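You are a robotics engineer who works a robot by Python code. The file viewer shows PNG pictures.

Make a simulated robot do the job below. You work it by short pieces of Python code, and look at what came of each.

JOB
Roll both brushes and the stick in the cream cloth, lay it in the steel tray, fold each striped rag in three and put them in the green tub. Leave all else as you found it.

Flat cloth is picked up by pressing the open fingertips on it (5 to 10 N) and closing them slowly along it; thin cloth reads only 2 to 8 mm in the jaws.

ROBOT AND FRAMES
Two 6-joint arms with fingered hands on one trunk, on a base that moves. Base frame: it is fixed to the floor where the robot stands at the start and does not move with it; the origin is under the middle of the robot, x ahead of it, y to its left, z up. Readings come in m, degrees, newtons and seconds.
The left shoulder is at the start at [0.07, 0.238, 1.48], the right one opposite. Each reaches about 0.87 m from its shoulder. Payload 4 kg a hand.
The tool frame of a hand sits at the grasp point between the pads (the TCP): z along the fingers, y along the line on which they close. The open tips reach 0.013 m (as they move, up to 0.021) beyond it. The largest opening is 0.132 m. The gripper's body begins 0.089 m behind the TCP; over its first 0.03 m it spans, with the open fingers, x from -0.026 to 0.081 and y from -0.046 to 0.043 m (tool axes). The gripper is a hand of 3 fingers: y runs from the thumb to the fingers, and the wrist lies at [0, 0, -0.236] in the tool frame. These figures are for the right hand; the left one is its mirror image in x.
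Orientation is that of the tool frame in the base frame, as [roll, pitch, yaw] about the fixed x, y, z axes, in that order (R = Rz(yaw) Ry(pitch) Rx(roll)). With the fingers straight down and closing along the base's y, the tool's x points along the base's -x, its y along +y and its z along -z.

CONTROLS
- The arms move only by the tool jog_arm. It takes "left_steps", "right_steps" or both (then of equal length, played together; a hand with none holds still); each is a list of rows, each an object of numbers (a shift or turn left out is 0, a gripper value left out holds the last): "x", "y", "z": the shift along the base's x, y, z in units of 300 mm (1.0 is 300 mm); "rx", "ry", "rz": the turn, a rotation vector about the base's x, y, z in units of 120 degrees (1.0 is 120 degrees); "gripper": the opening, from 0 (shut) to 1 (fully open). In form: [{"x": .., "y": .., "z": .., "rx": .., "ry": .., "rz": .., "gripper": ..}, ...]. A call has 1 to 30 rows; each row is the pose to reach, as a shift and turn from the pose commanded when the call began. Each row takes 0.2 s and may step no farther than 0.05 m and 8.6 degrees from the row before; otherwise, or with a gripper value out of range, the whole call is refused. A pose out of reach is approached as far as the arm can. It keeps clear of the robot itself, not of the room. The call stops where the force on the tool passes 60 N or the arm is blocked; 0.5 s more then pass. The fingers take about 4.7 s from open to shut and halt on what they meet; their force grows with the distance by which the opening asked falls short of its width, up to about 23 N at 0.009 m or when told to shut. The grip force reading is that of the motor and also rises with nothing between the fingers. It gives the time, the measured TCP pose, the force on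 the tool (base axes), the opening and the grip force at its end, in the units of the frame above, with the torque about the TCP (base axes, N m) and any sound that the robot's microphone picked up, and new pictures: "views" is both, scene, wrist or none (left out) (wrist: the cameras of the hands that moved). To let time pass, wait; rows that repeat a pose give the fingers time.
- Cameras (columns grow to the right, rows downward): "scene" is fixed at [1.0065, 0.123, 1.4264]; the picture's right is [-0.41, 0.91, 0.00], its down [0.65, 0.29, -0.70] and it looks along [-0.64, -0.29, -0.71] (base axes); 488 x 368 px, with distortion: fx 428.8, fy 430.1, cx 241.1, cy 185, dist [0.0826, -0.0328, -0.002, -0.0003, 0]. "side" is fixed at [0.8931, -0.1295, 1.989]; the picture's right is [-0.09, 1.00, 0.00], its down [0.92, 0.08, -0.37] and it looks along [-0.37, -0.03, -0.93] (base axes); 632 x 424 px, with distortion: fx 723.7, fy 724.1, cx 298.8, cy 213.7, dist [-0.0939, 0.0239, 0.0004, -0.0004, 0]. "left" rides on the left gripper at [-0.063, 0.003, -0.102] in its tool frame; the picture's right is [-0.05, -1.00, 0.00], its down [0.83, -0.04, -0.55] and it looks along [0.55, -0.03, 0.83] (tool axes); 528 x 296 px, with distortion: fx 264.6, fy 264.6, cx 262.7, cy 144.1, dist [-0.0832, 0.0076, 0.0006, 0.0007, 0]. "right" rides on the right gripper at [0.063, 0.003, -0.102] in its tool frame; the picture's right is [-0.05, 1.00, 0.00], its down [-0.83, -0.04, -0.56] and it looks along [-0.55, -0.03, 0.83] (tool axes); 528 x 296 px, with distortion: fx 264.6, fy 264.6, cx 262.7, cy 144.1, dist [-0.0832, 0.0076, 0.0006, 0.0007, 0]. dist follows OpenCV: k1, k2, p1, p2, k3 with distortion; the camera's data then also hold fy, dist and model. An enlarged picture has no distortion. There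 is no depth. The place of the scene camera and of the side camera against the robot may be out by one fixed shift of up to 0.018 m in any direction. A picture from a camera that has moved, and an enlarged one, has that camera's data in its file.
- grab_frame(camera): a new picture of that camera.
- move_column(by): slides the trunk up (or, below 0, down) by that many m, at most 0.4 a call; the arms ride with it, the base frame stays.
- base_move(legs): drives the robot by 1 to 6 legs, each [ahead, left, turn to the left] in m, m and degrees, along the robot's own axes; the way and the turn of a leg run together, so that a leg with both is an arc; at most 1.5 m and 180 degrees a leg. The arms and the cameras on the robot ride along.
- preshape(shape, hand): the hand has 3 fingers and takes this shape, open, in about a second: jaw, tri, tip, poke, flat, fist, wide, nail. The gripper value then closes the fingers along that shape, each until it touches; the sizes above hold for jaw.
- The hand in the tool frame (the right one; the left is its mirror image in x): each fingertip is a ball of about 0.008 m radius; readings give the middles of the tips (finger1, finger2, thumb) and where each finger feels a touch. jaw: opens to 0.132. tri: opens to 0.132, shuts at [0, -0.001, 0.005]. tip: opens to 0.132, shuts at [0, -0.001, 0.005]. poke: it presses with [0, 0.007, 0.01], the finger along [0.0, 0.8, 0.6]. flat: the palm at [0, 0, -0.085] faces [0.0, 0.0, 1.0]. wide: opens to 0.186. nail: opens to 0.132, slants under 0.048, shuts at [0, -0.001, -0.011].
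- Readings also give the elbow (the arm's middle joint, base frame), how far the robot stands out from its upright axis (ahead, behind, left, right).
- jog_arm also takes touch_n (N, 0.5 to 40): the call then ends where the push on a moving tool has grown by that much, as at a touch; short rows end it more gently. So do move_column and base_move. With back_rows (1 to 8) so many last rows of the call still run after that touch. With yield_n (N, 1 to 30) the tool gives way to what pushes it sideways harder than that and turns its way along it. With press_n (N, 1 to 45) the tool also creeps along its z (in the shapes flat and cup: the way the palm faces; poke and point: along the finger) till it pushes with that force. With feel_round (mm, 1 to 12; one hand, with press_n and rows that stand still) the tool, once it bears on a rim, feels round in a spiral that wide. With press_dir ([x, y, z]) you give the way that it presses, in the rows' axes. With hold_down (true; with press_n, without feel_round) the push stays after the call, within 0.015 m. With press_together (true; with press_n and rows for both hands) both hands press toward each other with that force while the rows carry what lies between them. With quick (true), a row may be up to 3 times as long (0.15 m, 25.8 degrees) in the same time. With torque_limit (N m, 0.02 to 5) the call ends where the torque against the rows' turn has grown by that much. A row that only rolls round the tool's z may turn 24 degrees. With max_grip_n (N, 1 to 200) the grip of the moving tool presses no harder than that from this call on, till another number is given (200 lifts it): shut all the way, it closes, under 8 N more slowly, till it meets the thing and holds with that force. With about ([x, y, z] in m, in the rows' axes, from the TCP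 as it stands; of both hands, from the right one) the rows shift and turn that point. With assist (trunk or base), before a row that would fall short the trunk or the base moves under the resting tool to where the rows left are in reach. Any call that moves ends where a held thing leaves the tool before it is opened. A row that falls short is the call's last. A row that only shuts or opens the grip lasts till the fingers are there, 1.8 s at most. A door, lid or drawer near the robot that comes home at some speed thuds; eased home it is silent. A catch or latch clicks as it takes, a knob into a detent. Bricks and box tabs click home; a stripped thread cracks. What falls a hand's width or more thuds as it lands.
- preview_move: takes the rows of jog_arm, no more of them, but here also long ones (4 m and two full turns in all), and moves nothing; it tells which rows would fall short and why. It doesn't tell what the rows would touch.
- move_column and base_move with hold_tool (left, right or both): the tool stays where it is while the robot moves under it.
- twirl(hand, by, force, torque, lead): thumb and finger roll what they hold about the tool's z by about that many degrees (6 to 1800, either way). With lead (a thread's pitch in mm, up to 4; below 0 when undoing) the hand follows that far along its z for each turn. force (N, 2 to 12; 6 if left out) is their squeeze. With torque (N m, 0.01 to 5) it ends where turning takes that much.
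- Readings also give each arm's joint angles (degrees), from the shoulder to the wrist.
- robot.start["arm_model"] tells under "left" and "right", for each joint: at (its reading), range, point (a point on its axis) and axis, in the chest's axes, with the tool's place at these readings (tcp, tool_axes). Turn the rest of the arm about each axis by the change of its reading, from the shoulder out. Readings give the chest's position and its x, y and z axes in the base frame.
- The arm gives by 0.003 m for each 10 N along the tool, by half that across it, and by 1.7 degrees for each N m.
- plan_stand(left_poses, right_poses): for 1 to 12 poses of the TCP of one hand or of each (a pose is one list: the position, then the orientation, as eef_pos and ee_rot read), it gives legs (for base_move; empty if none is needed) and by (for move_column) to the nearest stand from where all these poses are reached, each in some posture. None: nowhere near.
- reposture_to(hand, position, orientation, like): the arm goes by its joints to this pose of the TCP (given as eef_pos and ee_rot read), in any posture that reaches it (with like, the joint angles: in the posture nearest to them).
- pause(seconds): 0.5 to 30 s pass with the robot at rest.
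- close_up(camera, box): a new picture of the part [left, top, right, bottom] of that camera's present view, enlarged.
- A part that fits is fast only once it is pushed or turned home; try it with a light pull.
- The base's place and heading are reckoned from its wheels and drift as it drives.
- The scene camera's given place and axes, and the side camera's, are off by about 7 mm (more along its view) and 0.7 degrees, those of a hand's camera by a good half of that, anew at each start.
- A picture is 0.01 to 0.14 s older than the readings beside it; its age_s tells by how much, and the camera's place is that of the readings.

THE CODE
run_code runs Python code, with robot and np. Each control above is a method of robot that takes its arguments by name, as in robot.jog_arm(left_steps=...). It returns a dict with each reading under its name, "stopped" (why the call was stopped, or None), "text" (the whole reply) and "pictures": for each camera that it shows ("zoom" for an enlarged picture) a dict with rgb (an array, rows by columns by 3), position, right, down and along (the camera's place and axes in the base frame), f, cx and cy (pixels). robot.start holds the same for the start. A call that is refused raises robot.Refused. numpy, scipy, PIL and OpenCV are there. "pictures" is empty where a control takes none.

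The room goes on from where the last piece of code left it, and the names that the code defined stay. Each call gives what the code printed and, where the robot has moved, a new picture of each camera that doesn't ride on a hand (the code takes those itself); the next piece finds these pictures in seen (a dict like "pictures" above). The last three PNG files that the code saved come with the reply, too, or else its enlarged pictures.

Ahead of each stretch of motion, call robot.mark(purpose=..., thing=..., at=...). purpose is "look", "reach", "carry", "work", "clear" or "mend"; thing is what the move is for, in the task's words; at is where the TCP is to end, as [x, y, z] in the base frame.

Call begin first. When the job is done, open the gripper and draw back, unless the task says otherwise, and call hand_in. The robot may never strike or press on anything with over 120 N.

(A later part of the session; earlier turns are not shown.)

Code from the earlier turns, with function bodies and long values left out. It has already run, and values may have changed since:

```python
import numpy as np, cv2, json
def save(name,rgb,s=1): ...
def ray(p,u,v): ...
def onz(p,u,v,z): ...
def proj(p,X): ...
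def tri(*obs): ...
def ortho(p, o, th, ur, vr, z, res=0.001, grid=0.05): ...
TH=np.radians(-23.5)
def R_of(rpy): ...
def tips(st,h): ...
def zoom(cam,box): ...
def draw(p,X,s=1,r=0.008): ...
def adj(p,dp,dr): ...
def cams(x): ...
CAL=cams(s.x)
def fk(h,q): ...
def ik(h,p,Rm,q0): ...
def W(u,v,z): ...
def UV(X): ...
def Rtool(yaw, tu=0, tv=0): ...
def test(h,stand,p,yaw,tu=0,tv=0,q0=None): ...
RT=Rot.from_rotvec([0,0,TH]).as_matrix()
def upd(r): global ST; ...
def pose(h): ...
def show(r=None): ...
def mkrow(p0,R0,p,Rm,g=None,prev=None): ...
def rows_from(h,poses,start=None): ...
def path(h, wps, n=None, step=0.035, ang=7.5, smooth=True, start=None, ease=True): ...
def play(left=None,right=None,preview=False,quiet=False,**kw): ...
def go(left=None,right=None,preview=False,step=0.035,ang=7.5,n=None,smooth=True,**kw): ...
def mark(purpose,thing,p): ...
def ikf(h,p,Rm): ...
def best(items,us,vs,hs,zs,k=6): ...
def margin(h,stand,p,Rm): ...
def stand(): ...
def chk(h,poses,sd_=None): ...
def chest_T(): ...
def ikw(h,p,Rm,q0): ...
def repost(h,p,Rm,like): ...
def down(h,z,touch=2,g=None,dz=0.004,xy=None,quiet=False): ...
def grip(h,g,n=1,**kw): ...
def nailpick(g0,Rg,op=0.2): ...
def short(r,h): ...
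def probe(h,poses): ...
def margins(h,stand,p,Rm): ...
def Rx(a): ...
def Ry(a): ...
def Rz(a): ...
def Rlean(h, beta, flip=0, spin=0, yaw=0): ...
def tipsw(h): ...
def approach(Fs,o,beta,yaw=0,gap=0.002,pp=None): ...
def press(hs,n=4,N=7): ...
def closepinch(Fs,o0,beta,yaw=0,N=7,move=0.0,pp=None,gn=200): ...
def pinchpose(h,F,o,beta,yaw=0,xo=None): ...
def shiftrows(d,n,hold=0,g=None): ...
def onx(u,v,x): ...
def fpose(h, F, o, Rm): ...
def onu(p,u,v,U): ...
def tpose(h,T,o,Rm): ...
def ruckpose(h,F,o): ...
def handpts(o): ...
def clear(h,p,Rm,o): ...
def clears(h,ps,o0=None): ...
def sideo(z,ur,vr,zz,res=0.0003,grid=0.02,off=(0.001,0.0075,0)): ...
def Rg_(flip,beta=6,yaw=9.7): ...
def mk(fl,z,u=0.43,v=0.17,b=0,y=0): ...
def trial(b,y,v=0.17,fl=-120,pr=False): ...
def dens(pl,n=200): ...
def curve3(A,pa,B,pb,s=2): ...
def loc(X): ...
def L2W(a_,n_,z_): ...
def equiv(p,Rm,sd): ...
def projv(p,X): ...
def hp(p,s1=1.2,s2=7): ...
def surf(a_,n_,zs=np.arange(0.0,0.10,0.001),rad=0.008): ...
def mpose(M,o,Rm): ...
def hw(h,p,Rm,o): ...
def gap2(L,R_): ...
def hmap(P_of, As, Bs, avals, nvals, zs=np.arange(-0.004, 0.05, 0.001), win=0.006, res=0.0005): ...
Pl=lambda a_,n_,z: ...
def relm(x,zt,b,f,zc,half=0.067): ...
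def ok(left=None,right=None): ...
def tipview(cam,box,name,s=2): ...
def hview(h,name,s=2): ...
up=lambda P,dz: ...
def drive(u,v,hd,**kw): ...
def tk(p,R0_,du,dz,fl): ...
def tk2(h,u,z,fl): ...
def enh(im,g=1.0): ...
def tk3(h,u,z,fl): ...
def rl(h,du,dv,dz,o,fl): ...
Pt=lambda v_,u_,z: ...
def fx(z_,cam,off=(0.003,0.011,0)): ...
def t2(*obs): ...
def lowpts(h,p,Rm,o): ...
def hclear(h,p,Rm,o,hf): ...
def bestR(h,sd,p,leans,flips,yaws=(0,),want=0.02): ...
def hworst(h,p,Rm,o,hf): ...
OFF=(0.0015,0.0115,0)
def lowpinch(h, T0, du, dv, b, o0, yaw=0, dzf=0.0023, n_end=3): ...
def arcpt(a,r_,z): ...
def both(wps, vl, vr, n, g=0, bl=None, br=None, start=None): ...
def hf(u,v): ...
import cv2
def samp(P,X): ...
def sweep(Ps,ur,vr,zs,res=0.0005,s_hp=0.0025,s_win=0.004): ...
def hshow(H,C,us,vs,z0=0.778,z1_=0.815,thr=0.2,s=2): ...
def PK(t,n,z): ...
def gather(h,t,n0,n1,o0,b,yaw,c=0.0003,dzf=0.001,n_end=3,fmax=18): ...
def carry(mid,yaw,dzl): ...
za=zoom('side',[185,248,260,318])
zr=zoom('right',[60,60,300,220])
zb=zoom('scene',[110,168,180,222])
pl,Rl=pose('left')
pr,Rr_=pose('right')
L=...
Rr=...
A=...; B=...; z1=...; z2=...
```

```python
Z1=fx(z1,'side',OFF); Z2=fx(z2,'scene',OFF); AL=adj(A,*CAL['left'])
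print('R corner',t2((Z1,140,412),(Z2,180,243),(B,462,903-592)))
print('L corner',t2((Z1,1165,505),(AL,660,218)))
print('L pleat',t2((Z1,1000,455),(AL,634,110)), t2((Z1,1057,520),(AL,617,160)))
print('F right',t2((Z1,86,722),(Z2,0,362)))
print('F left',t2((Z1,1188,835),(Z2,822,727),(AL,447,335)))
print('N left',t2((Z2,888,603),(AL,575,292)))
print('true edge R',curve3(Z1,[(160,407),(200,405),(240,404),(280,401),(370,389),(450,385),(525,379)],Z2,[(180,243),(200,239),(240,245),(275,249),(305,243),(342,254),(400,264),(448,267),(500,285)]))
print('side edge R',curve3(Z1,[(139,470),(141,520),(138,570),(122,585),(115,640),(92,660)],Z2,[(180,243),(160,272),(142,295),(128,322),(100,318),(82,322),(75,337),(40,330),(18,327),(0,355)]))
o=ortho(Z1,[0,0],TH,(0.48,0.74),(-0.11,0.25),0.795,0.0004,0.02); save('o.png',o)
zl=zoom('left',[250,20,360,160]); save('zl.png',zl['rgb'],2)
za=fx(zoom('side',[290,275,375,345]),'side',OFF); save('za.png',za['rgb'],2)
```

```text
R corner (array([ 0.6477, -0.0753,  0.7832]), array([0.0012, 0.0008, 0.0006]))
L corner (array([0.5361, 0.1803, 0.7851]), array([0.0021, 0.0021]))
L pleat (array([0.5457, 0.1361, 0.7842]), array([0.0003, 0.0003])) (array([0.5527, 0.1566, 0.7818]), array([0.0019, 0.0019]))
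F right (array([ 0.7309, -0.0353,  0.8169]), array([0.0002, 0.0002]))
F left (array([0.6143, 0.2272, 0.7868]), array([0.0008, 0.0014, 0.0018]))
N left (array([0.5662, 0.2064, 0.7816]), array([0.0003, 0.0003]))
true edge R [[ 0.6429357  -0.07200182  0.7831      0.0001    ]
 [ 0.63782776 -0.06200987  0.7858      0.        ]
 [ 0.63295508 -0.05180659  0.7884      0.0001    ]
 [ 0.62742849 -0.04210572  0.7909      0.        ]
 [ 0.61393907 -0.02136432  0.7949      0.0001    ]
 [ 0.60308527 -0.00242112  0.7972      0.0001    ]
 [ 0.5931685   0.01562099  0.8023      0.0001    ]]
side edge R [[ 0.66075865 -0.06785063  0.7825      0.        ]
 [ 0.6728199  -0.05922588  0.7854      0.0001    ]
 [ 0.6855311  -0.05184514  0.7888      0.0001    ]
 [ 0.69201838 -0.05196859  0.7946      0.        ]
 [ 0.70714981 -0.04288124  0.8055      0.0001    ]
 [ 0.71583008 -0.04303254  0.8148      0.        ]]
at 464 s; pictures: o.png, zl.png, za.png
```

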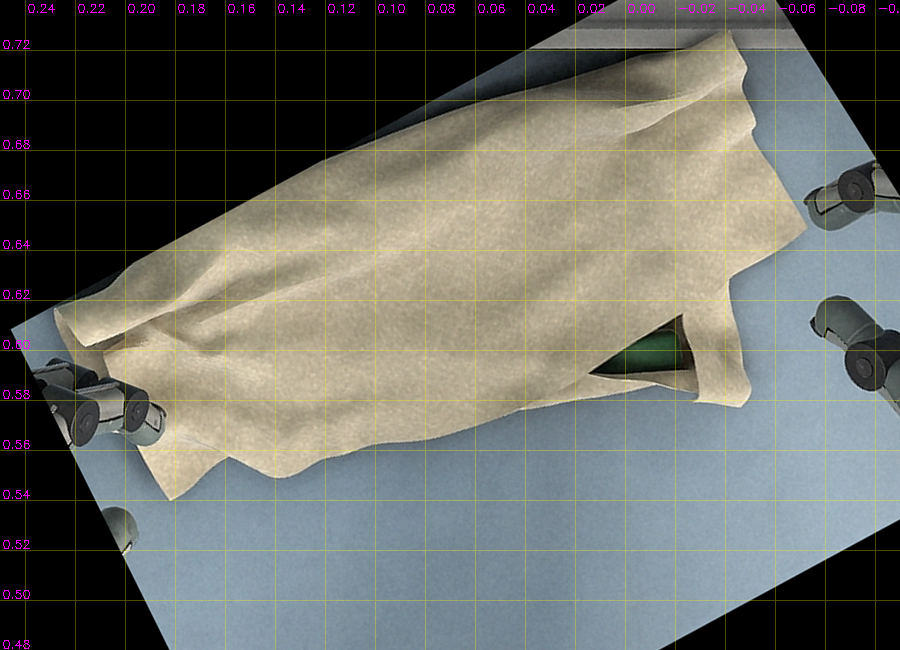

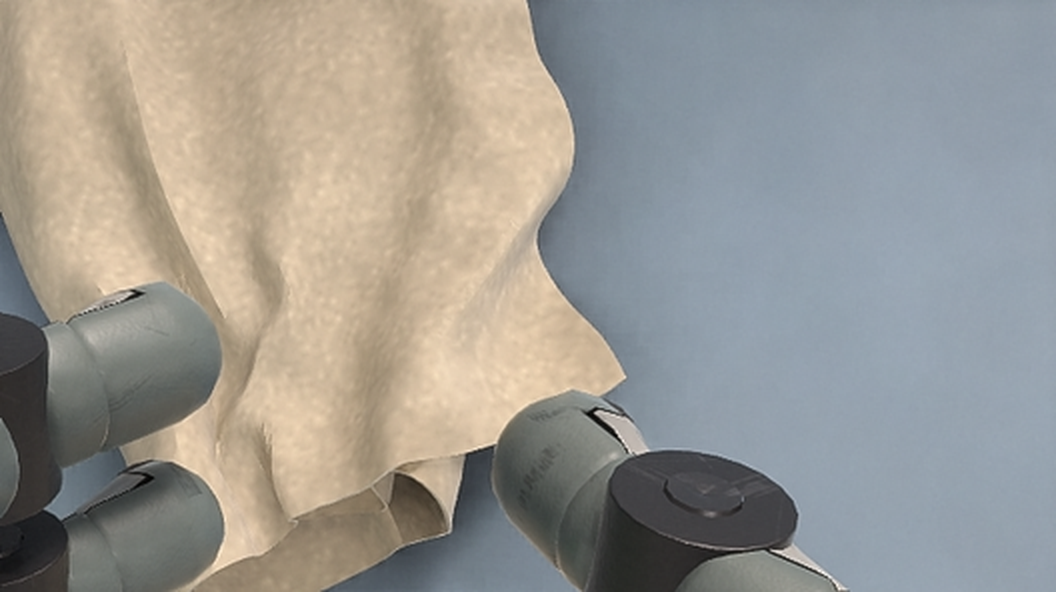

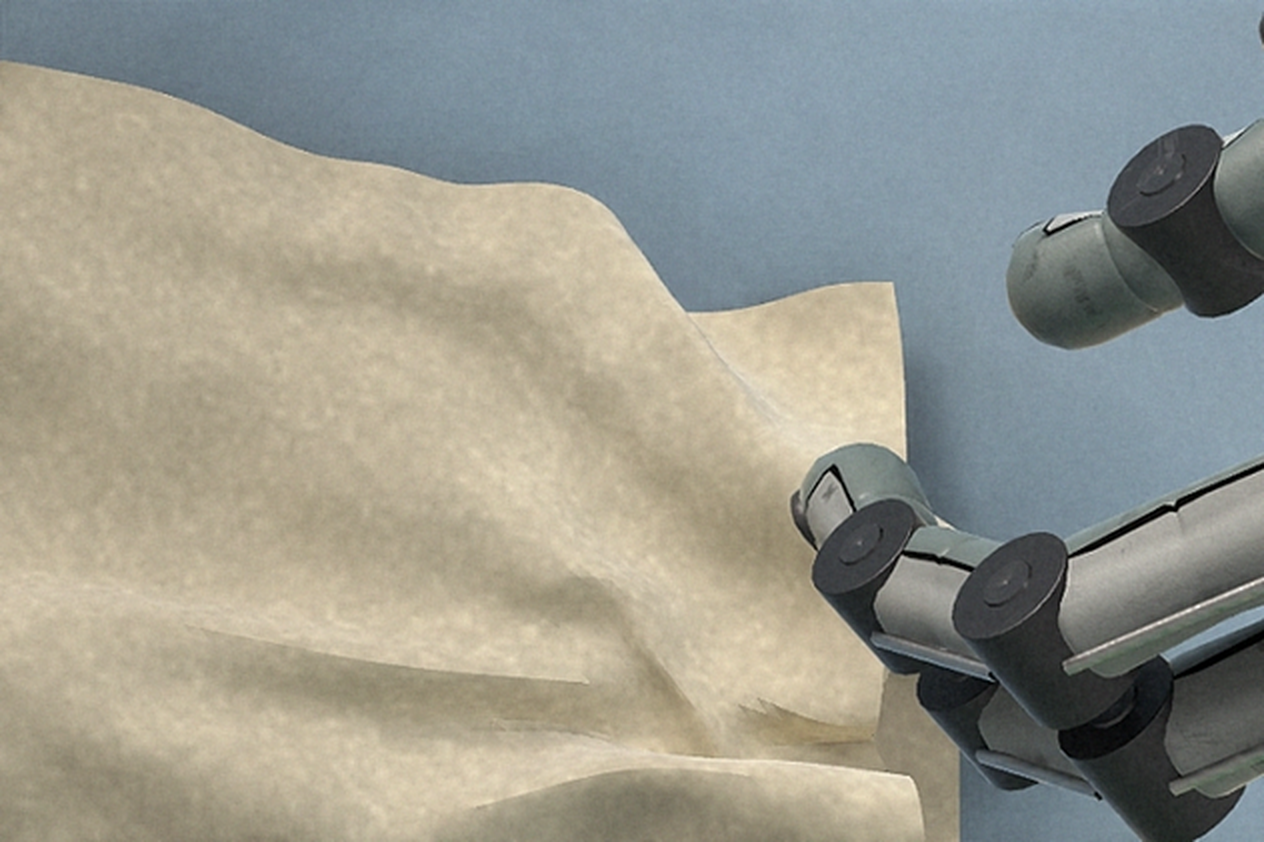

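```python
ZLh=adj(zl,*CAL['left'])
print('true edge L',curve3(za,[(880,282),(840,285),(790,300),(740,311),(690,312)],ZLh,[(626,377),(600,340),(560,300),(540,262),(538,235)]))
print('pleat edge',curve3(za,[(670,290),(640,245),(600,198),(560,185),(460,183),(380,165),(300,150),(220,118),(140,87)],ZLh,[(536,232),(560,195),(575,150),(565,100),(540,55),(528,0)]))
print('side edge L',curve3(za,[(897,310),(903,360),(906,410),(907,450)],ZLh,[(626,377),(590,395),(500,443),(440,457),(400,466)]))
us,vs,H,C=sweep([za,ZLh],(0.52,0.62),(0.09,0.22),np.arange(0.776,0.82,0.0005),res=0.0003,s_hp=0.002,s_win=0.003)
im1=hshow(H,C,us,vs,0.778,0.812,0.15)
zc=fx(zoom('side',[180,255,250,325]),'side',OFF); zd=fx(zoom('scene',[90,175,170,235]),'scene',OFF)
us,vs,H,C=sweep([zc,zd],(0.60,0.72),(-0.09,0.04),np.arange(0.776,0.82,0.0005),res=0.0003,s_hp=0.002,s_win=0.003)
save('h1.png',im1); save('h2.png',hshow(H,C,us,vs,0.778,0.812,0.15))
```

```text
true edge L [[0.53596716 0.1785231  0.7816     0.0018    ]
 [0.53507414 0.17355495 0.7645     0.0005    ]
 [0.53518594 0.167279   0.7436     0.        ]
 [0.538344   0.16101908 0.7368     0.        ]
 [0.54708819 0.15620668 0.7558     0.        ]]
pleat edge [[0.552802   0.15334795 0.7884     0.0019    ]
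 [0.54986353 0.14781755 0.7867     0.        ]
 [0.54642672 0.13967149 0.7865     0.        ]
 [0.54562146 0.13299679 0.78       0.        ]
 [0.54770716 0.11841942 0.7631     0.        ]
 [0.55365641 0.10824806 0.7737     0.        ]
 [0.5561607  0.09646976 0.7693     0.0001    ]
 [0.55541541 0.08338753 0.7515     0.0032    ]
 [0.55460633 0.06995044 0.7324     0.0064    ]]
side edge L [[0.54365444 0.18491886 0.7966     0.        ]
 [0.55018547 0.18895812 0.7984     0.        ]
 [0.55674442 0.19268238 0.7998     0.        ]
 [0.56362237 0.195673   0.8068     0.        ]]
at 464 s; pictures: h1.png, h2.png
```

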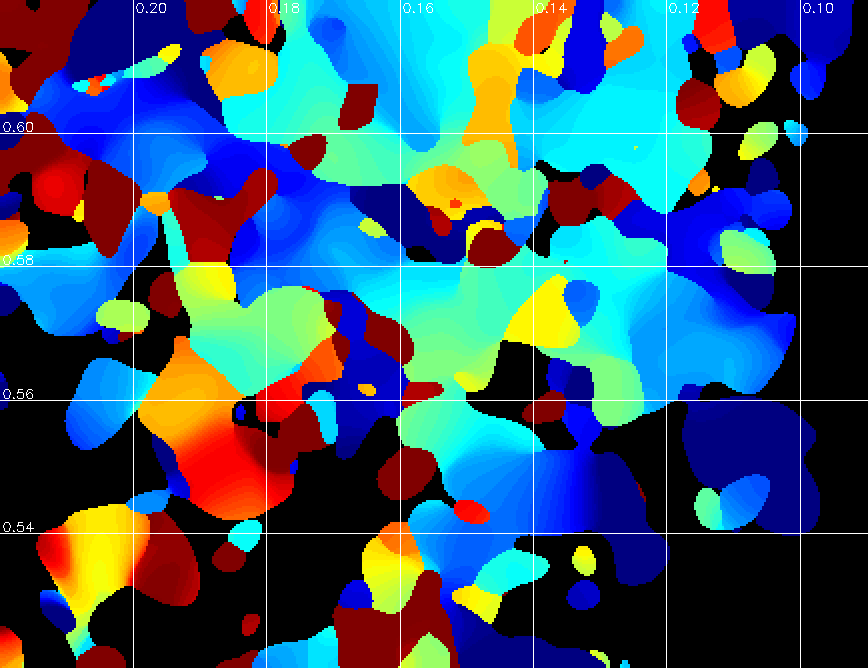

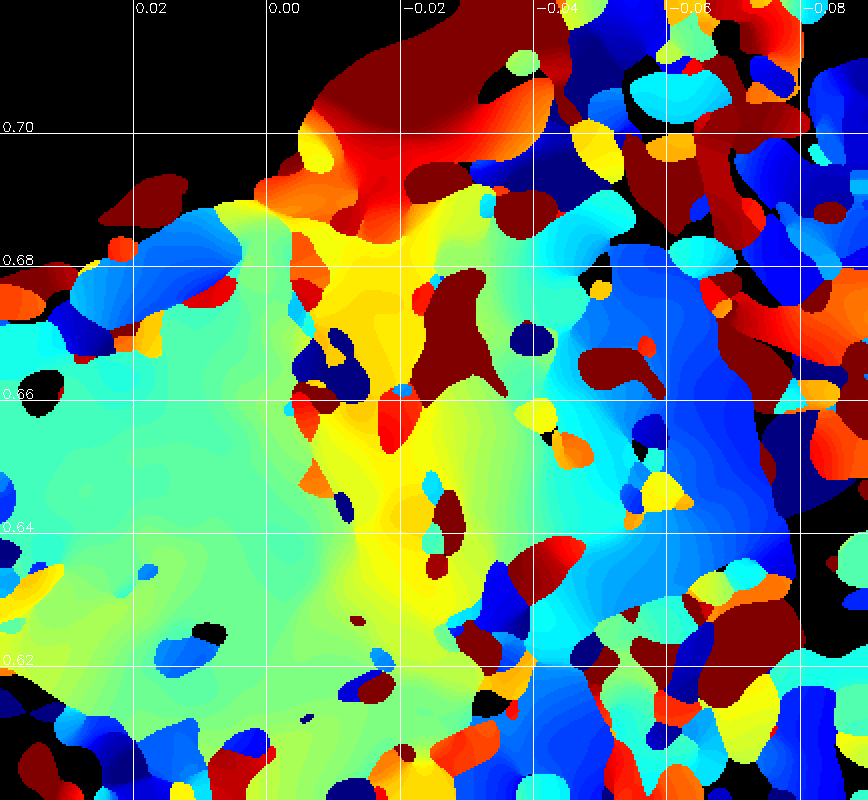

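```python
def hf(u,v):
    u=np.asarray(u); v=np.asarray(v)
    tray=(u>0.722)&(u<0.883)&(v>-0.150)&(v<0.232); inner=(u>0.737)&(u<0.869)&(v>-0.135)&(v<0.217)
    tub=(u>0.725)&(u<1.0)&(v>0.255)&(v<0.66)
    return np.where(tub,0.85,np.where(inner,0.783,np.where(tray,0.805,0.780)))
def pinchrows(h,T0,T1,o0,b,yaw,zF=0.7878,zT=0.7893,n_end=3,fmax=32):
    rows=[]; N=int(np.ceil(o0/0.005))
    for i in range(N+1+n_end):
        a=min(i/N,1); o=o0*(1-a); oe=max(o,0.002)
        T=np.array([T0[0]+(T1[0]-T0[0])*a,T0[1]+(T1[1]-T0[1])*a,zT])
        fs=np.linspace(0,-fmax,65); err=[]
        for f in fs:
            Rm=Rz(yaw)@Rlean(h,b,f); p=tpose(h,T,oe,Rm); F=p-fpose(h,np.zeros(3),oe,Rm); err.append(abs(F[2]-zF))
        f=fs[int(np.argmin(err))]; Rm=Rz(yaw)@Rlean(h,b,f); p=tpose(h,T,oe,Rm); F=p-fpose(h,np.zeros(3),oe,Rm)
        p=p+[0,0,max(0,zF-F[2])]
        rows.append((p,Rm,o/0.132))
    return rows
for yaw in (10,4,-2):
    g=pinchrows('right',(0.628,-0.0525),(0.637,-0.051),0.043,61,yaw)
    print(yaw,[ (np.round(x[0]-fpose('right',np.zeros(3),x[2]*0.132,x[1]),4).tolist(), round(float(hclear('right',x[0],x[1],x[2]*0.132,hf)),4)) for x in (g[0],g[4],g[-1])])
    print('  ',hworst('right',g[0][0],g[0][1],0.043,hf))
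    for cu,z in ((0.083,1.31),(0.15,1.31),(0.15,1.26),(0.2,1.26)):
        print('   ',cu,z,chk('right',[(x[0],x[1]) for x in g],(cu,0.04,0,z))[:2])
```

```text
10 [([0.6889, -0.0468, 0.7878], -0.0017), ([0.6745, -0.0494, 0.7878], -0.0017), ([0.6585, -0.0522, 0.7874], -0.0021)]
   (-1.7, 15, [0.689, -0.047, 0.788])
    0.083 1.31 (-0.035, 'far')
    0.15 1.31 (0.017, 'far')
    0.15 1.26 (0.049, 'far')
    0.2 1.26 (0.081, 'wrist')
4 [([0.6892, -0.0532, 0.7878], -0.0017), ([0.6746, -0.0538, 0.7878], -0.0017), ([0.6583, -0.0545, 0.7874], -0.0021)]
   (-1.7, 15, [0.689, -0.053, 0.788])
    0.083 1.31 (-0.018, 'far')
    0.15 1.31 (0.033, 'far')
    0.15 1.26 (0.065, 'far')
    0.2 1.26 (0.102, 'wrist')
-2 [([0.6888, -0.0596, 0.7878], -0.0017), ([0.6741, -0.0583, 0.7878], -0.0017), ([0.6578, -0.0567, 0.7874], -0.0021)]
   (-1.7, 15, [0.689, -0.06, 0.788])
    0.083 1.31 (-0.001, 'far')
    0.15 1.31 (0.048, 'far')
    0.15 1.26 (0.082, 'far')
    0.2 1.26 (0.119, 'far')
at 464 s; pictures: none, as the robot has not moved
```

```python
def mm(h,p,Rm,s): 
    m=chk(h,[(np.array(p),Rm)],s); return '%4.0f%s'%(m[0]*1000,m[1][0])
for s in [(0.15,0.04,0,1.26),(0.19,0.04,0,1.26),(0.19,0.04,0,1.22),(0.22,0.04,0,1.26)]:
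    print(s)
    print(' A L',[ (y,b,f,mm('left',[0.55,0.18,0.797],Rz(y)@Rlean('left',b,f),s)) for y,b,f in ((-63,0,-35),(-63,15,-35),(-63,-15,-35),(-50,15,-35),(-50,25,-30),(-40,30,-30))])
    print(' B',[(f,mm('left',[0.79,0.16,0.815],Rlean('left',45,f),s),mm('right',[0.79,-0.085,0.815],Rlean('right',45,f),s)) for f in (0,10,20,30)])
    print(' apex',[(f,mm('left',[0.68,0.16,0.93],Rlean('left',50,f),s),mm('right',[0.70,-0.085,0.93],Rlean('right',50,f),s)) for f in (-20,0)])
    print(' C',[(f,mm('left',[0.49,0.18,0.81],Rlean('left',50,f),s),mm('right',[0.49,-0.07,0.81],Rlean('right',50,f),s)) for f in (-30,-15)],
      [(f,mm('left',[0.53,0.18,0.90],Rlean('left',50,f),s),mm('right',[0.53,-0.07,0.90],Rlean('right',50,f),s)) for f in (-30,-15)],
      [(f,mm('left',[0.63,0.18,0.805],Rlean('left',50,f),s),mm('right',[0.63,-0.07,0.805],Rlean('right',50,f),s)) for f in (15,30)])
    print(' D',[(f,mm('left',[0.755,0.17,0.805],Rlean('left',42,f),s),mm('right',[0.755,-0.07,0.805],Rlean('right',42,f),s)) for f in (10,20)],
      [(f,mm('left',[0.47,0.17,0.81],Rlean('left',50,f),s),mm('right',[0.47,-0.07,0.81],Rlean('right',50,f),s)) for f in (-35,)])
```

```text
(0.15, 0.04, 0, 1.26)
 A L [(-63, 0, -35, '  50r'), (-63, 15, -35, '  71w'), (-63, -15, -35, '  32a'), (-50, 15, -35, '  63r'), (-50, 25, -30, '  60w'), (-40, 30, -30, '  78w')]
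 B [(0, '  -9f', ' -10f'), (10, ' -36f', ' -37f'), (20, ' -65f', ' -65f'), (30, ' -94f', ' -94f')]
 apex [(-20, '  94w', '  94w'), (0, '  41w', '  43w')]
 C [(-30, '  42r', '  44r'), (-15, '  47r', '  49r')] [(-30, '  20r', '  24r'), (-15, '  28r', '  31r')] [(15, '  48w', '  50w'), (30, '  23w', '  27w')]
 D [(10, '  -7f', '  -6f'), (20, ' -37f', ' -36f')] [(-35, '  38r', '  39r')]
(0.19, 0.04, 0, 1.26)
 A L [(-63, 0, -35, '  37r'), (-63, 15, -35, '  59r'), (-63, -15, -35, '  26r'), (-50, 15, -35, '  46r'), (-50, 25, -30, '  64w'), (-40, 30, -30, '  64r')]
 B [(0, '  27f', '  26f'), (10, '  -0f', '  -1f'), (20, ' -29f', ' -29f'), (30, ' -58f', ' -58f')]
 apex [(-20, '  69r', '  82r'), (0, '  40w', '  41w')]
 C [(-30, '  32r', '  34r'), (-15, '  34r', '  37r')] [(-30, '  10r', '  14r'), (-15, '  15r', '  19r')] [(15, '  47w', '  47w'), (30, '  17w', '  19w')]
 D [(10, '  29f', '  30f'), (20, '  -1f', '  -0f')] [(-35, '  30r', '  32r')]
(0.19, 0.04, 0, 1.22)
 A L [(-63, 0, -35, '  25r'), (-63, 15, -35, '  44r'), (-63, -15, -35, '  16r'), (-50, 15, -35, '  32r'), (-50, 25, -30, '  48w'), (-40, 30, -30, '  47r')]
 B [(0, '  44f', '  43f'), (10, '  17f', '  16f'), (20, ' -12f', ' -13f'), (30, ' -41f', ' -42f')]
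 apex [(-20, '  58r', '  70r'), (0, '  28w', '  29w')]
 C [(-30, '  16r', '  20r'), (-15, '  19r', '  23r')] [(-30, '   1r', '   6r'), (-15, '   6r', '  11r')] [(15, '  34w', '  33w'), (30, '   3w', '   4w')]
 D [(10, '  46f', '  47f'), (20, '  16f', '  17f')] [(-35, '  15r', '  17r')]
(0.22, 0.04, 0, 1.26)
 A L [(-63, 0, -35, '  29r'), (-63, 15, -35, '  47r'), (-63, -15, -35, '  21r'), (-50, 15, -35, '  36r'), (-50, 25, -30, '  52r'), (-40, 30, -30, '  51r')]
 B [(0, '  53f', '  52f'), (10, '  26f', '  26f'), (20, '  -2f', '  -3f'), (30, ' -31f', ' -32f')]
 apex [(-20, '  52r', '  63r'), (0, '  42w', '  42w')]
 C [(-30, '  26r', '  29r'), (-15, '  27r', '  30r')] [(-30, '   4r', '   8r'), (-15, '   8r', '  12r')] [(15, '  48w', '  47w'), (30, '  15w', '  16w')]
 D [(10, '  55f', '  56f'), (20, '  25f', '  26f')] [(-35, '  26r', '  28r')]
at 464 s; pictures: none, as the robot has not moved
```

```python
mark('mend','cream cloth',[0.55,0.19,0.83])
r=drive(0.208,0.04,0,hold_tool='both')
r=robot.move_column(by=-0.055,hold_tool='both'); upd(r); show(r)
print(stand())
z1=zoom('side',[170,220,370,350]); z2=zoom('scene',[95,150,260,280])
Z1=fx(z1,'side',OFF); Z2=fx(z2,'scene',OFF)
print(tipsw('right'),tipsw('left'))
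def ovl(P,pts,s=2):
    im=cv2.resize(P['rgb'],None,fx=s,fy=s,interpolation=cv2.INTER_CUBIC)
    for X in pts:
        d=W(*X)-np.array(P['position']); zc=d@np.array(P['along'])
        x=P['f']*(d@np.array(P['right']))/zc+P['cx']; y=P.get('fy',P['f'])*(d@np.array(P['down']))/zc+P['cy']
        cv2.circle(im,(int((x+0.5)*s),int((y+0.5)*s)),int(P['f']*0.008/zc*s),(255,0,0),1)
    return im
tp=list(tipsw('right'))+list(tipsw('left'))
save('z1.png',ovl(Z1,tp)); save('z2.png',ovl(Z2,tp))
```

```text
left uvz [0.569  0.2097 0.8653] z [ 0.21 -0.62 -0.76] y [0.97 0.01 0.26] open 0.0316 gf 0.0 F [1.7 0.6 2.4] q [-19.2, 23.7, 0.0, 120.5, 57.7, -78.1, 5.8]
right uvz [ 0.6548 -0.0671  0.8745] z [ 0.21  0.61 -0.76] y [ 0.96 -0.    0.26] open 0.031 gf 0.1 F [-0.9 -1.3  0.3] q [-2.3, 4.2, 0.0, 109.7, 41.7, -90.6, 2.6]
t 467.0 stopped None chest [0.208 0.042 1.31 ] base [0.2089, -0.0491, -23.3]
left uvz [0.5695 0.2099 0.8661] z [ 0.21 -0.62 -0.76] y [0.97 0.   0.26] open 0.0316 gf 0.1 F [1.9 0.3 2.3] q [-17.5, 30.5, 0.0, 128.5, 61.8, -80.1, 15.8]
right uvz [ 0.6549 -0.067   0.8749] z [ 0.21  0.61 -0.76] y [ 0.96 -0.    0.26] open 0.031 gf 0.2 F [-0.9 -0.5  0.5] q [0.5, 5.0, 0.0, 117.0, 43.0, -98.0, 9.5]
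t 468.4 stopped None chest [0.209 0.042 1.256] base [0.2089, -0.0491, -23.3]
(np.float64(0.20862440995361028), np.float64(0.0420788019257672), 0.1999999999999993, np.float64(1.2561))
[[ 0.67726569 -0.05436625  0.88432498]
 [ 0.6810967  -0.07318545  0.86975992]
 [ 0.63174405 -0.06468036  0.8656968 ]] [[0.59150053 0.1977899  0.87550446]
 [0.59530665 0.21617645 0.86103733]
 [0.54677514 0.20803357 0.85680937]]
at 468 s; pictures: scene, side, z1.png, z2.png
```

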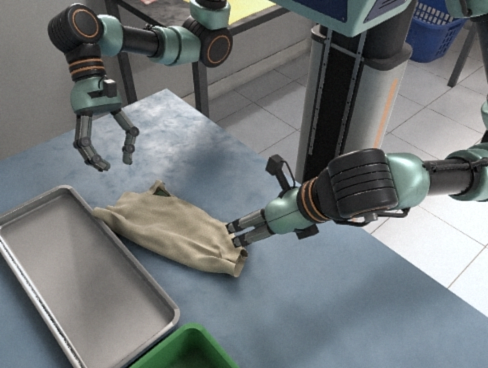

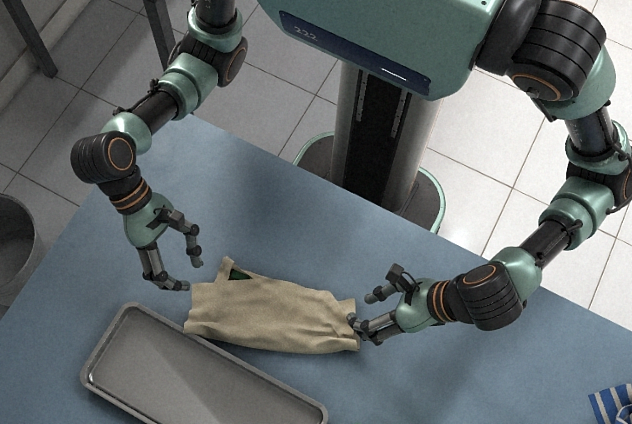

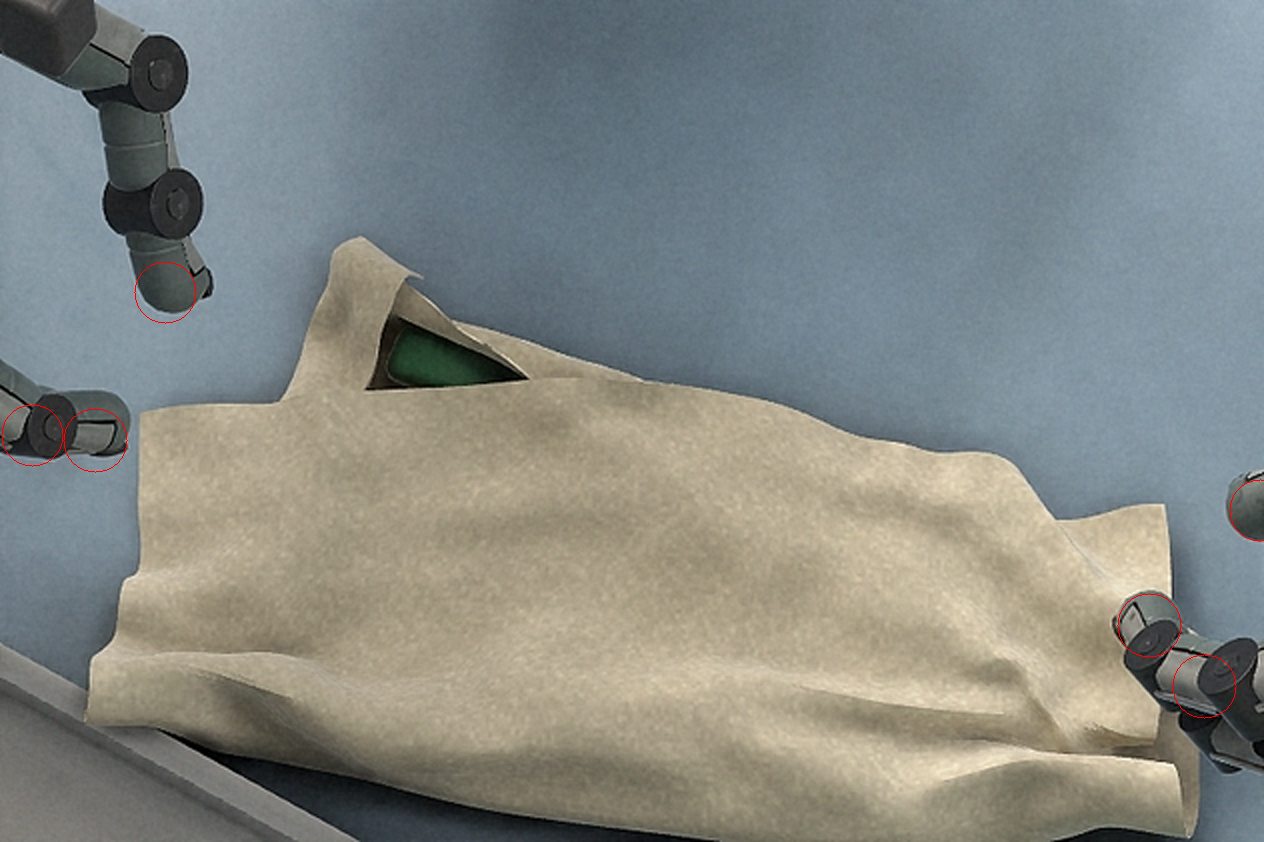

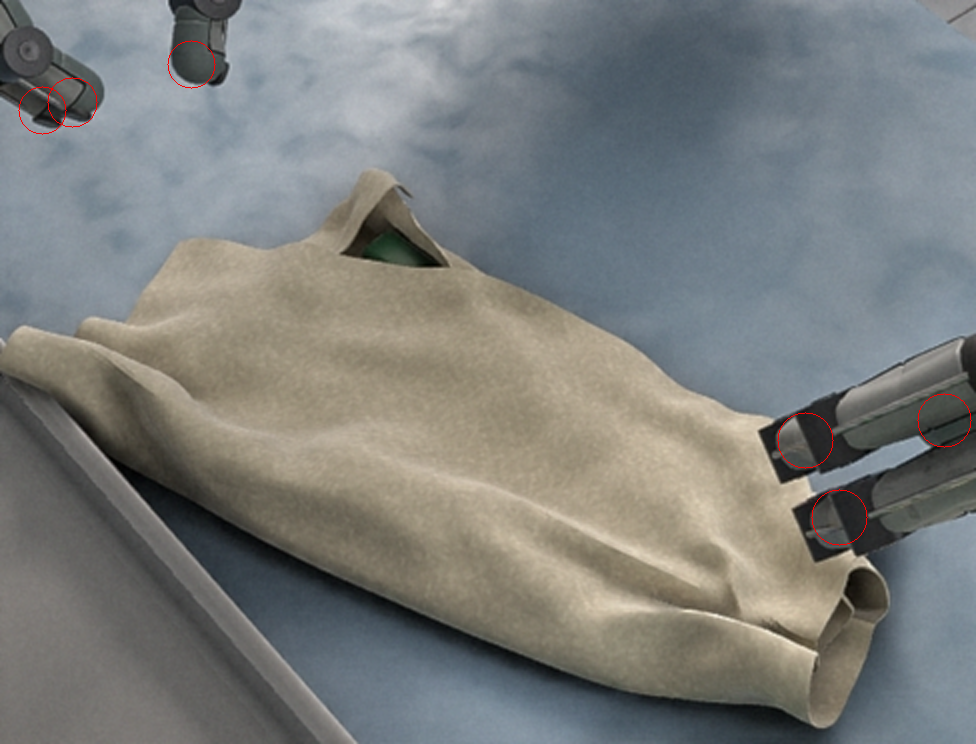

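```python
OFF=np.array([0.0035,0.0130]) if not isinstance(OFF,tuple) else (0.0035,0.0130)
gR=pinchrows('right',(0.630,-0.051),(0.639,-0.0495),0.043,61,8)
RLa=Rz(-55)@Rlean('left',15,-30); oL=0.030
TL0=np.array([0.544,0.209,0.7915])
pLa=tpose('left',TL0,oL,RLa)
print(pLa,clear('left',pLa,RLa,oL),pLa-fpose('left',np.zeros(3),oL,RLa),RLa[:,1],RLa[:,2])
L=path('left',[(pLa+[0,0.002,0.028],RLa,oL/0.132)],n=9)
Rr=path('right',[(gR[0][0]+[0,-0.004,0.03],gR[0][1],gR[0][2])],n=9)
print(chk('left',[(x[0],x[1]) for x in L]),chk('right',[(x[0],x[1]) for x in Rr]))
print(hworst('right',gR[0][0],gR[0][1],0.043,lambda u,v:np.where(np.asarray(u)>0.72,0.805,0.70)))
mark('mend','corners of the cream cloth',list(pLa))
if ok(L,Rr):
    r=play(left=L,right=Rr)
    A=robot.grab_frame(camera='left')['pictures']['left']; B=robot.grab_frame(camera='right')['pictures']['right']
    save('hh.png',np.vstack([A['rgb'],B['rgb']]),2)
    zl=zoom('left',[190,60,350,220]); save('zl.png',zl['rgb'],2)
```

```text
[0.55566155 0.19415053 0.80684607] 0.0006999999999999541 [0.57779699 0.18049014 0.81147376] [ 0.49673176 -0.70940648  0.5       ] [ 0.065004   -0.54407256 -0.8365163 ]
(0.02, 'ring', 0) (0.056, 'ring', 0)
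(81.1, 15, [0.691, -0.047, 0.788])
left uvz [0.5549 0.1958 0.8336] z [ 0.06 -0.55 -0.83] y [ 0.49 -0.71  0.5 ] open 0.0301 gf 0.3 F [1.2 0.7 2.5] q [-13.0, 15.6, 0.0, 124.6, 48.6, -98.6, -41.8]
right uvz [ 0.6604 -0.0545  0.8258] z [-0.05  0.88 -0.48] y [0.98 0.14 0.16] open 0.0422 gf 0.0 F [-1.4 -2.3  1.6] q [8.4, 10.3, 0.0, 85.3, 71.8, -95.0, -8.8]
t 470.7 stopped None chest [0.209 0.042 1.256] base [0.2089, -0.0491, -23.3]
  | left joints allow a turn about the tool's z of: [130.0, -210.0]
  | right joints allow a turn about the tool's z of: [180.0, -160.0]
at 471 s; pictures: scene, side, hh.png, zl.png
```

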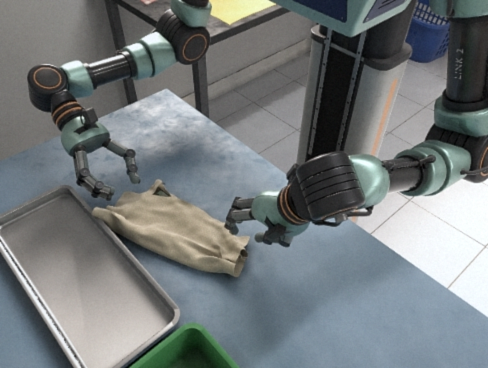

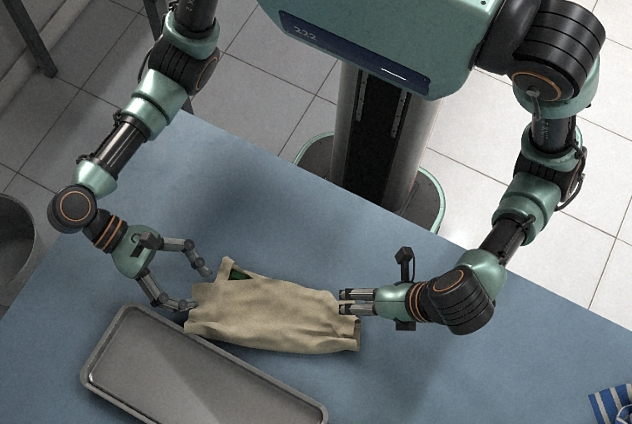

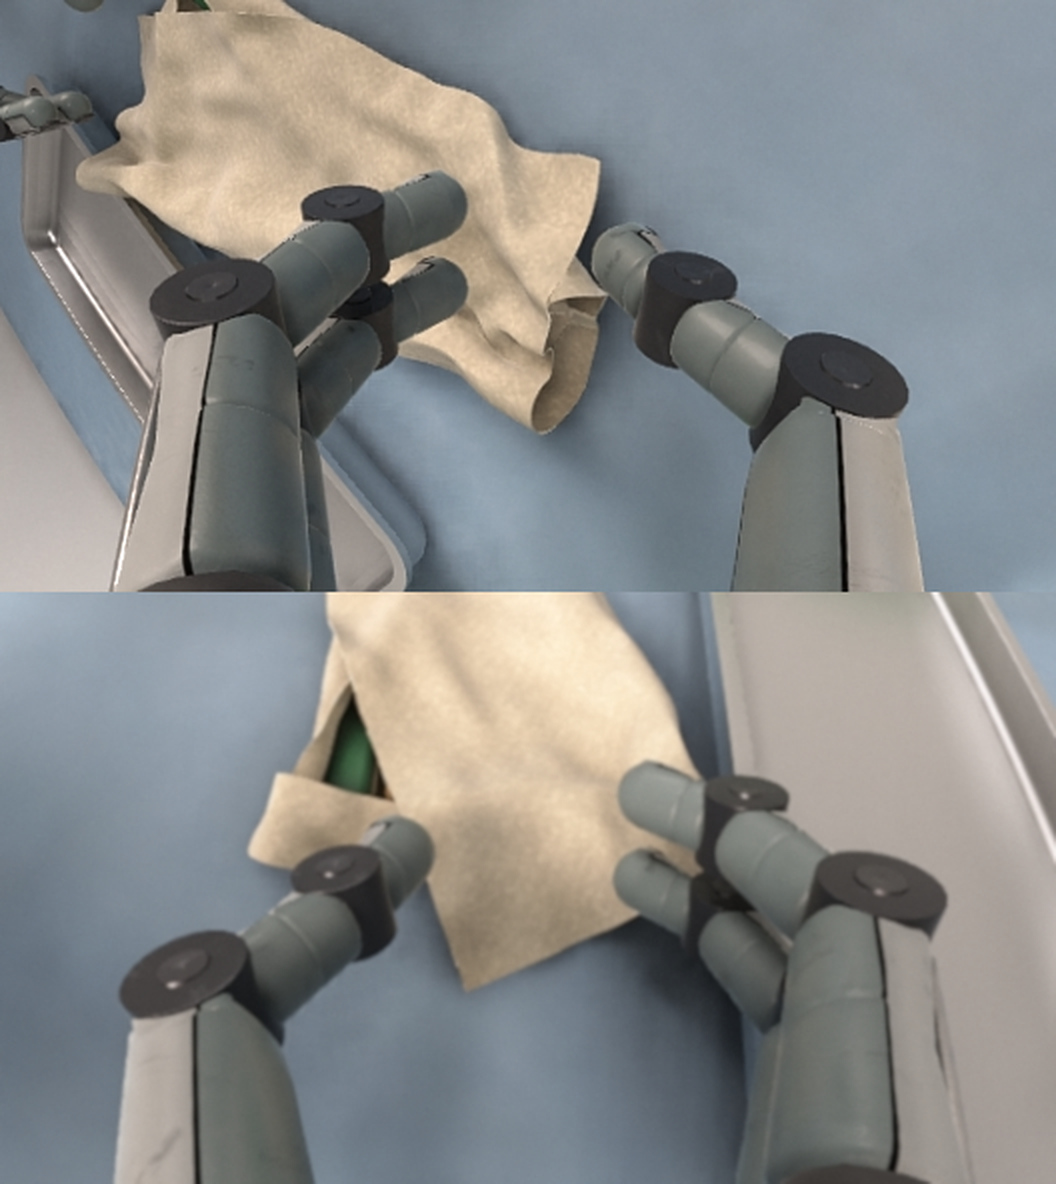

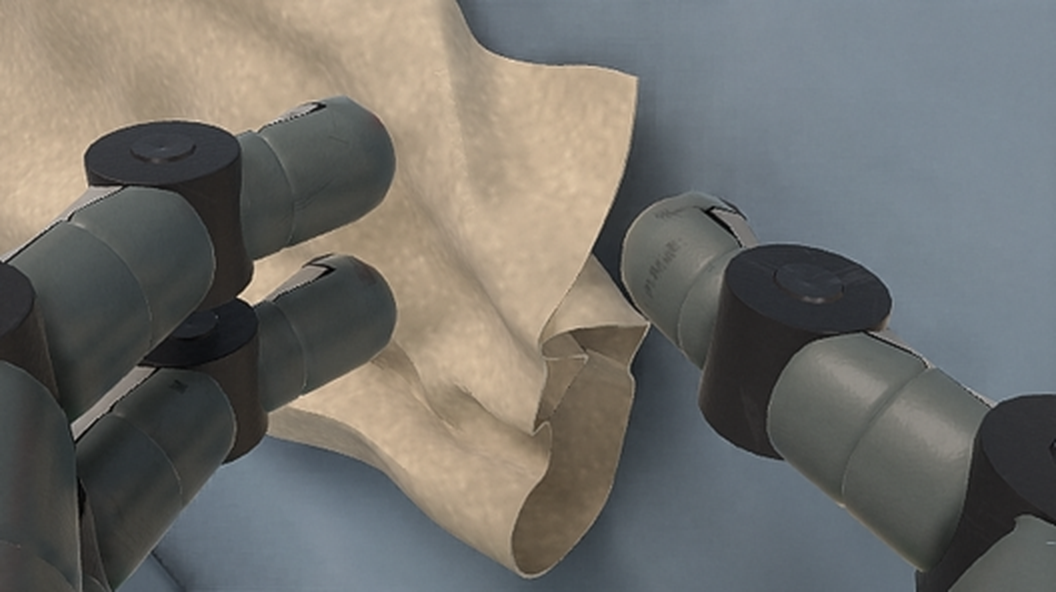

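```python
ZLb=adj(zl,*CAL['left']); ZLa=dict(ZLh); ZLa['position']=np.array(ZLh['position'])+RT@np.array([0.002,0.0018,0])
za2=dict(za); za2['position']=np.array(za['position'])+RT@np.array([0.002,0.0015,0])
print('corner',t2((ZLb,637,77),(ZLa,626,377)),t2((ZLb,637,77),(za2,892,282)))
print('valley',t2((ZLb,490,50),(ZLa,538,240)))
print('N end',t2((ZLb,648,325),(ZLa,450,533)))
print('flap corner',t2((ZLb,588,358),(ZLa,386,511)))
print('side',curve3(ZLb,[(632,130),(618,190),(595,250),(570,292),(548,325)],ZLa,[(626,377),(590,395),(500,443),(440,457),(400,466),(375,485)]))
print('side',curve3(ZLb,[(632,130),(618,190),(595,250),(570,292)],za2,[(892,282),(897,310),(903,360),(906,410),(907,450),(905,520)]))
print('true',curve3(ZLb,[(600,67),(560,66),(520,60)],ZLa,[(626,377),(600,340),(560,300),(540,262),(538,235)]))
```

```text
corner (array([0.5372, 0.1806, 0.7869]), array([0.0007, 0.0007])) (array([0.5384, 0.182 , 0.7844]), array([0.0013, 0.0013]))
valley (array([0.5542, 0.1529, 0.7787]), array([0.0012, 0.0012]))
N end (array([0.5673, 0.2092, 0.7862]), array([0.0006, 0.0006]))
flap corner (array([0.5789, 0.2057, 0.7888]), array([0.0006, 0.0006]))
side [[0.54787698 0.18348355 0.7759     0.        ]
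 [0.55672458 0.18896625 0.7784     0.        ]
 [0.56790476 0.19284614 0.7787     0.        ]
 [0.57391748 0.19556959 0.7856     0.        ]
 [0.57589908 0.19828496 0.796      0.        ]]
side [[0.54390959 0.18633833 0.7877     0.        ]
 [0.55219499 0.1913585  0.7898     0.        ]
 [0.56066781 0.19569685 0.7941     0.        ]
 [0.56648516 0.19811726 0.7997     0.        ]]
true [[0.54031734 0.17528954 0.7865     0.        ]
 [0.54548499 0.16892201 0.7847     0.        ]
 [0.5510554  0.16087586 0.7807     0.        ]]
at 471 s; pictures: none, as the robot has not moved
```

```python
zl2=adj(zoom('left',[190,30,330,170]),*CAL['left'])
us,vs,H,C=sweep([za2,zl2],(0.525,0.61),(0.10,0.215),np.arange(0.772,0.815,0.0005),res=0.0003,s_hp=0.002,s_win=0.003)
save('h1.png',hshow(H,C,us,vs,0.775,0.81,0.15))
o=ortho(zl2,[0,0],TH,(0.52,0.61),(0.10,0.22),0.787,0.00015,0.01); save('o.png',o)
save('zl.png',enh(zl2['rgb']),2)
s=stand()
for y in (-90,-75,-60,-45):
    print(y,[(b,f,mm('left',[0.557,0.168,0.797],Rz(y)@Rlean('left',b,f),s)) for b in (0,15,30,45) for f in (-8,-20)])
```

```text
-90 [(0, -8, '-119a'), (0, -20, ' -12a'), (15, -8, ' -71a'), (15, -20, ' -32w'), (30, -8, ' -71w'), (30, -20, ' -68w'), (45, -8, ' -92w'), (45, -20, ' -89w')]
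-75 [(0, -8, '-130a'), (0, -20, ' -26a'), (15, -8, ' -53a'), (15, -20, ' -11w'), (30, -8, ' -64w'), (30, -20, ' -46w'), (45, -8, ' -84w'), (45, -20, ' -70w')]
-60 [(0, -8, '-145a'), (0, -20, ' -55a'), (15, -8, ' -41a'), (15, -20, '  13w'), (30, -8, ' -48w'), (30, -20, ' -16w'), (45, -8, ' -62w'), (45, -20, ' -39w')]
-45 [(0, -8, '-164a'), (0, -20, '-100a'), (15, -8, ' -34a'), (15, -20, '  24a'), (30, -8, ' -23w'), (30, -20, '  21w'), (45, -8, ' -30w'), (45, -20, '   3w')]
at 471 s; pictures: h1.png, o.png, zl.png
```

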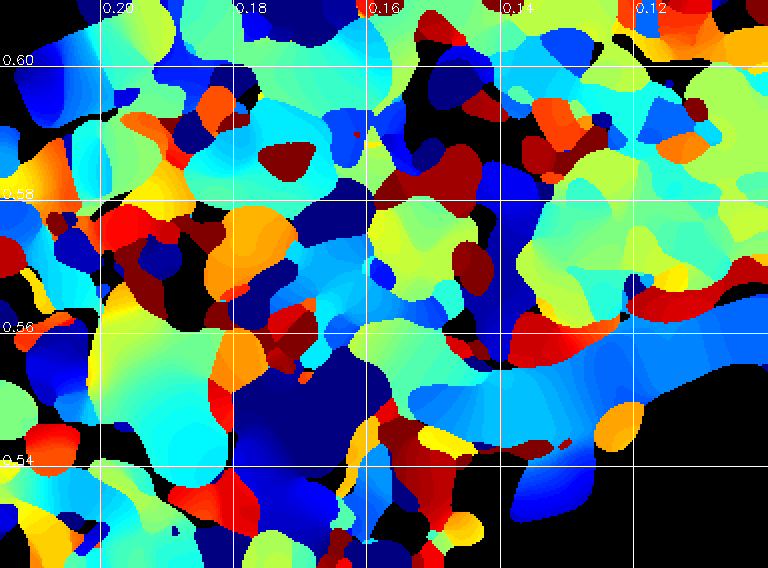

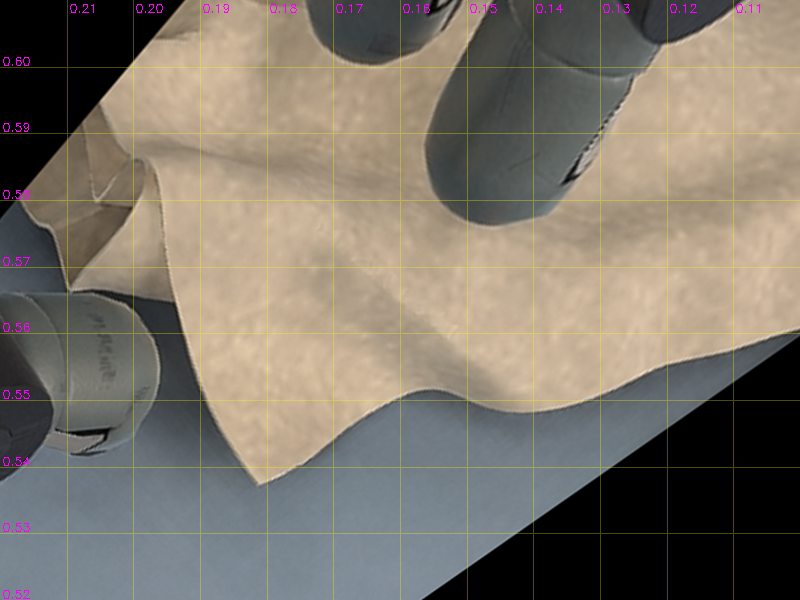

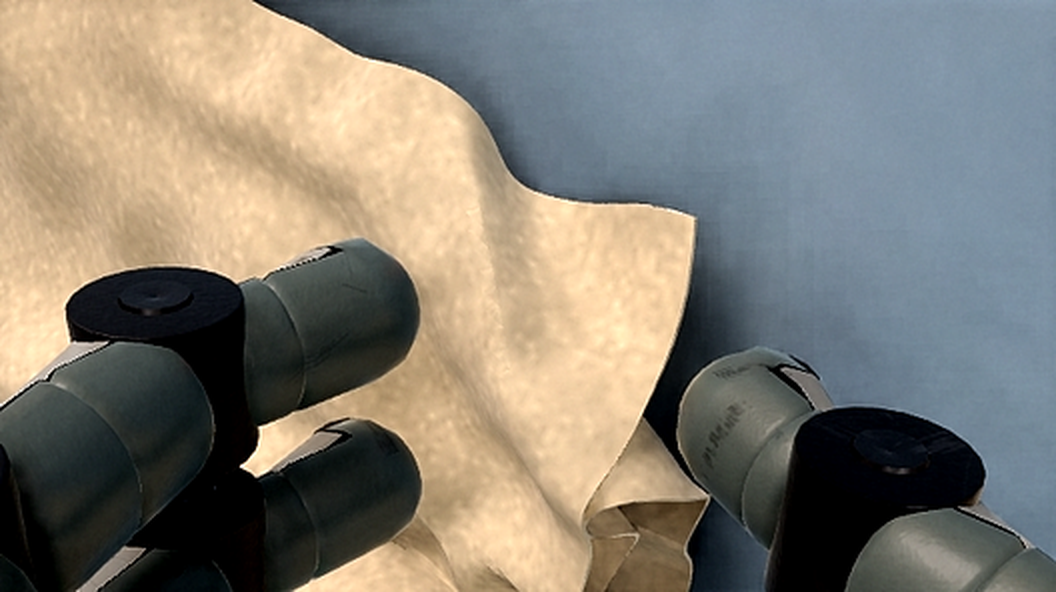

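```python
for y in (-75,-68,-60):
    print(y,[(b,f,mm('left',[0.557,0.175,0.803],Rz(y)@Rlean('left',b,f),s)) for b in (0,8,15) for f in (-24,-28,-32)])
RLa=Rz(-66)@Rlean('left',8,-27); oL=0.036
for o in (0.036,0.02,0.004):
    p=tpose('left',np.array([0.552,0.2,0.79]),o,RLa); print(o,clear('left',p,RLa,o),np.round(p-fpose('left',np.zeros(3),o,RLa),4),np.round(p,4))
```

```text
-75 [(0, -24, '  25a'), (0, -28, '  36r'), (0, -32, '  37r'), (8, -24, '  18w'), (8, -28, '  33w'), (8, -32, '  49r'), (15, -24, '  -3w'), (15, -28, '  10w'), (15, -32, '  25w')]
-68 [(0, -24, '  13a'), (0, -28, '  32r'), (0, -32, '  33r'), (8, -24, '  30w'), (8, -28, '  42r'), (8, -32, '  43r'), (15, -24, '  10w'), (15, -28, '  26w'), (15, -32, '  44w')]
-60 [(0, -24, '  -6a'), (0, -28, '  28r'), (0, -32, '  28r'), (8, -24, '  37r'), (8, -28, '  37r'), (8, -32, '  37r'), (15, -24, '  26w'), (15, -28, '  45w'), (15, -32, '  47r')]
0.036 -0.0007999999999999917 [0.5824 0.1605 0.8117] [0.5616 0.1799 0.8058]
0.02 -0.0007999999999999917 [0.5766 0.1736 0.8044] [0.5587 0.1864 0.8022]
0.004 -0.0007999999999999917 [0.5708 0.1866 0.7972] [0.5558 0.1929 0.7985]
at 471 s; pictures: none, as the robot has not moved
```

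```python
RLa=Rz(-70)@Rlean('left',5,-25.5); oL=0.047
TL0=np.array([0.553,0.209,0.7908]); TL1=np.array([0.555,0.164,0.7912])
N=len(gR)-4
gL=[]
for i in range(len(gR)):
    a=min(i/N,1); o=oL*(1-a); gL.append((tpose('left',TL0+(TL1-TL0)*a,max(o,0.002),RLa),RLa,o/0.132))
print(N,clear('left',gL[0][0],RLa,oL))
L=path('left',[gL[0]],n=5)+gL[1:]; Rr=path('right',[gR[0]],n=5)+gR[1:]
for dz in (0.004,0.011,0.02):
    L.append((gL[-1][0]+[0.15*dz,0,dz],RLa,0)); Rr.append((gR[-1][0]+[0,0,dz],gR[-1][1],0))
print(chk('left',[(x[0],x[1]) for x in L]),chk('right',[(x[0],x[1]) for x in Rr]),len(L))
if ok(L,Rr):
    r=play(left=L,right=Rr)
    A=robot.grab_frame(camera='left')['pictures']['left']; B=robot.grab_frame(camera='right')['pictures']['right']
    save('hh.png',np.vstack([A['rgb'],B['rgb']]),2)
    z2=zoom('scene',[85,150,270,290]); save('z2.png',z2['rgb'],2)
    z1=zoom('side',[170,225,380,365]); save('z1.png',z1['rgb'],2)
```

```text
9 -7.979727989493313e-17
(0.006, 'abd', 19) (0.081, 'wrist', 0) 20
left uvz [0.5613 0.1571 0.8188] z [ 0.07 -0.43 -0.9 ] y [ 0.31 -0.85  0.43] open 0.0 gf 15.3 F [0.9 0.7 2.1] q [-11.5, -7.6, 0.0, 124.3, 19.1, -108.4, -66.1]
right uvz [ 0.6474 -0.0517  0.8155] z [ 0.09  0.9  -0.44] y [0.89 0.13 0.44] open 0.0006 gf 6.6 F [-1.2 -2.2  1.4] q [0.2, 11.5, 0.0, 90.9, 75.5, -85.1, -25.6]
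t 475.2 stopped None chest [0.209 0.041 1.256] base [0.2089, -0.0491, -23.3]
  | left joints allow a turn about the tool's z of: [100.0, -230.0]
  | right joints allow a turn about the tool's z of: [190.0, -140.0]
at 475 s; pictures: scene, side, hh.png, z2.png, z1.png
```

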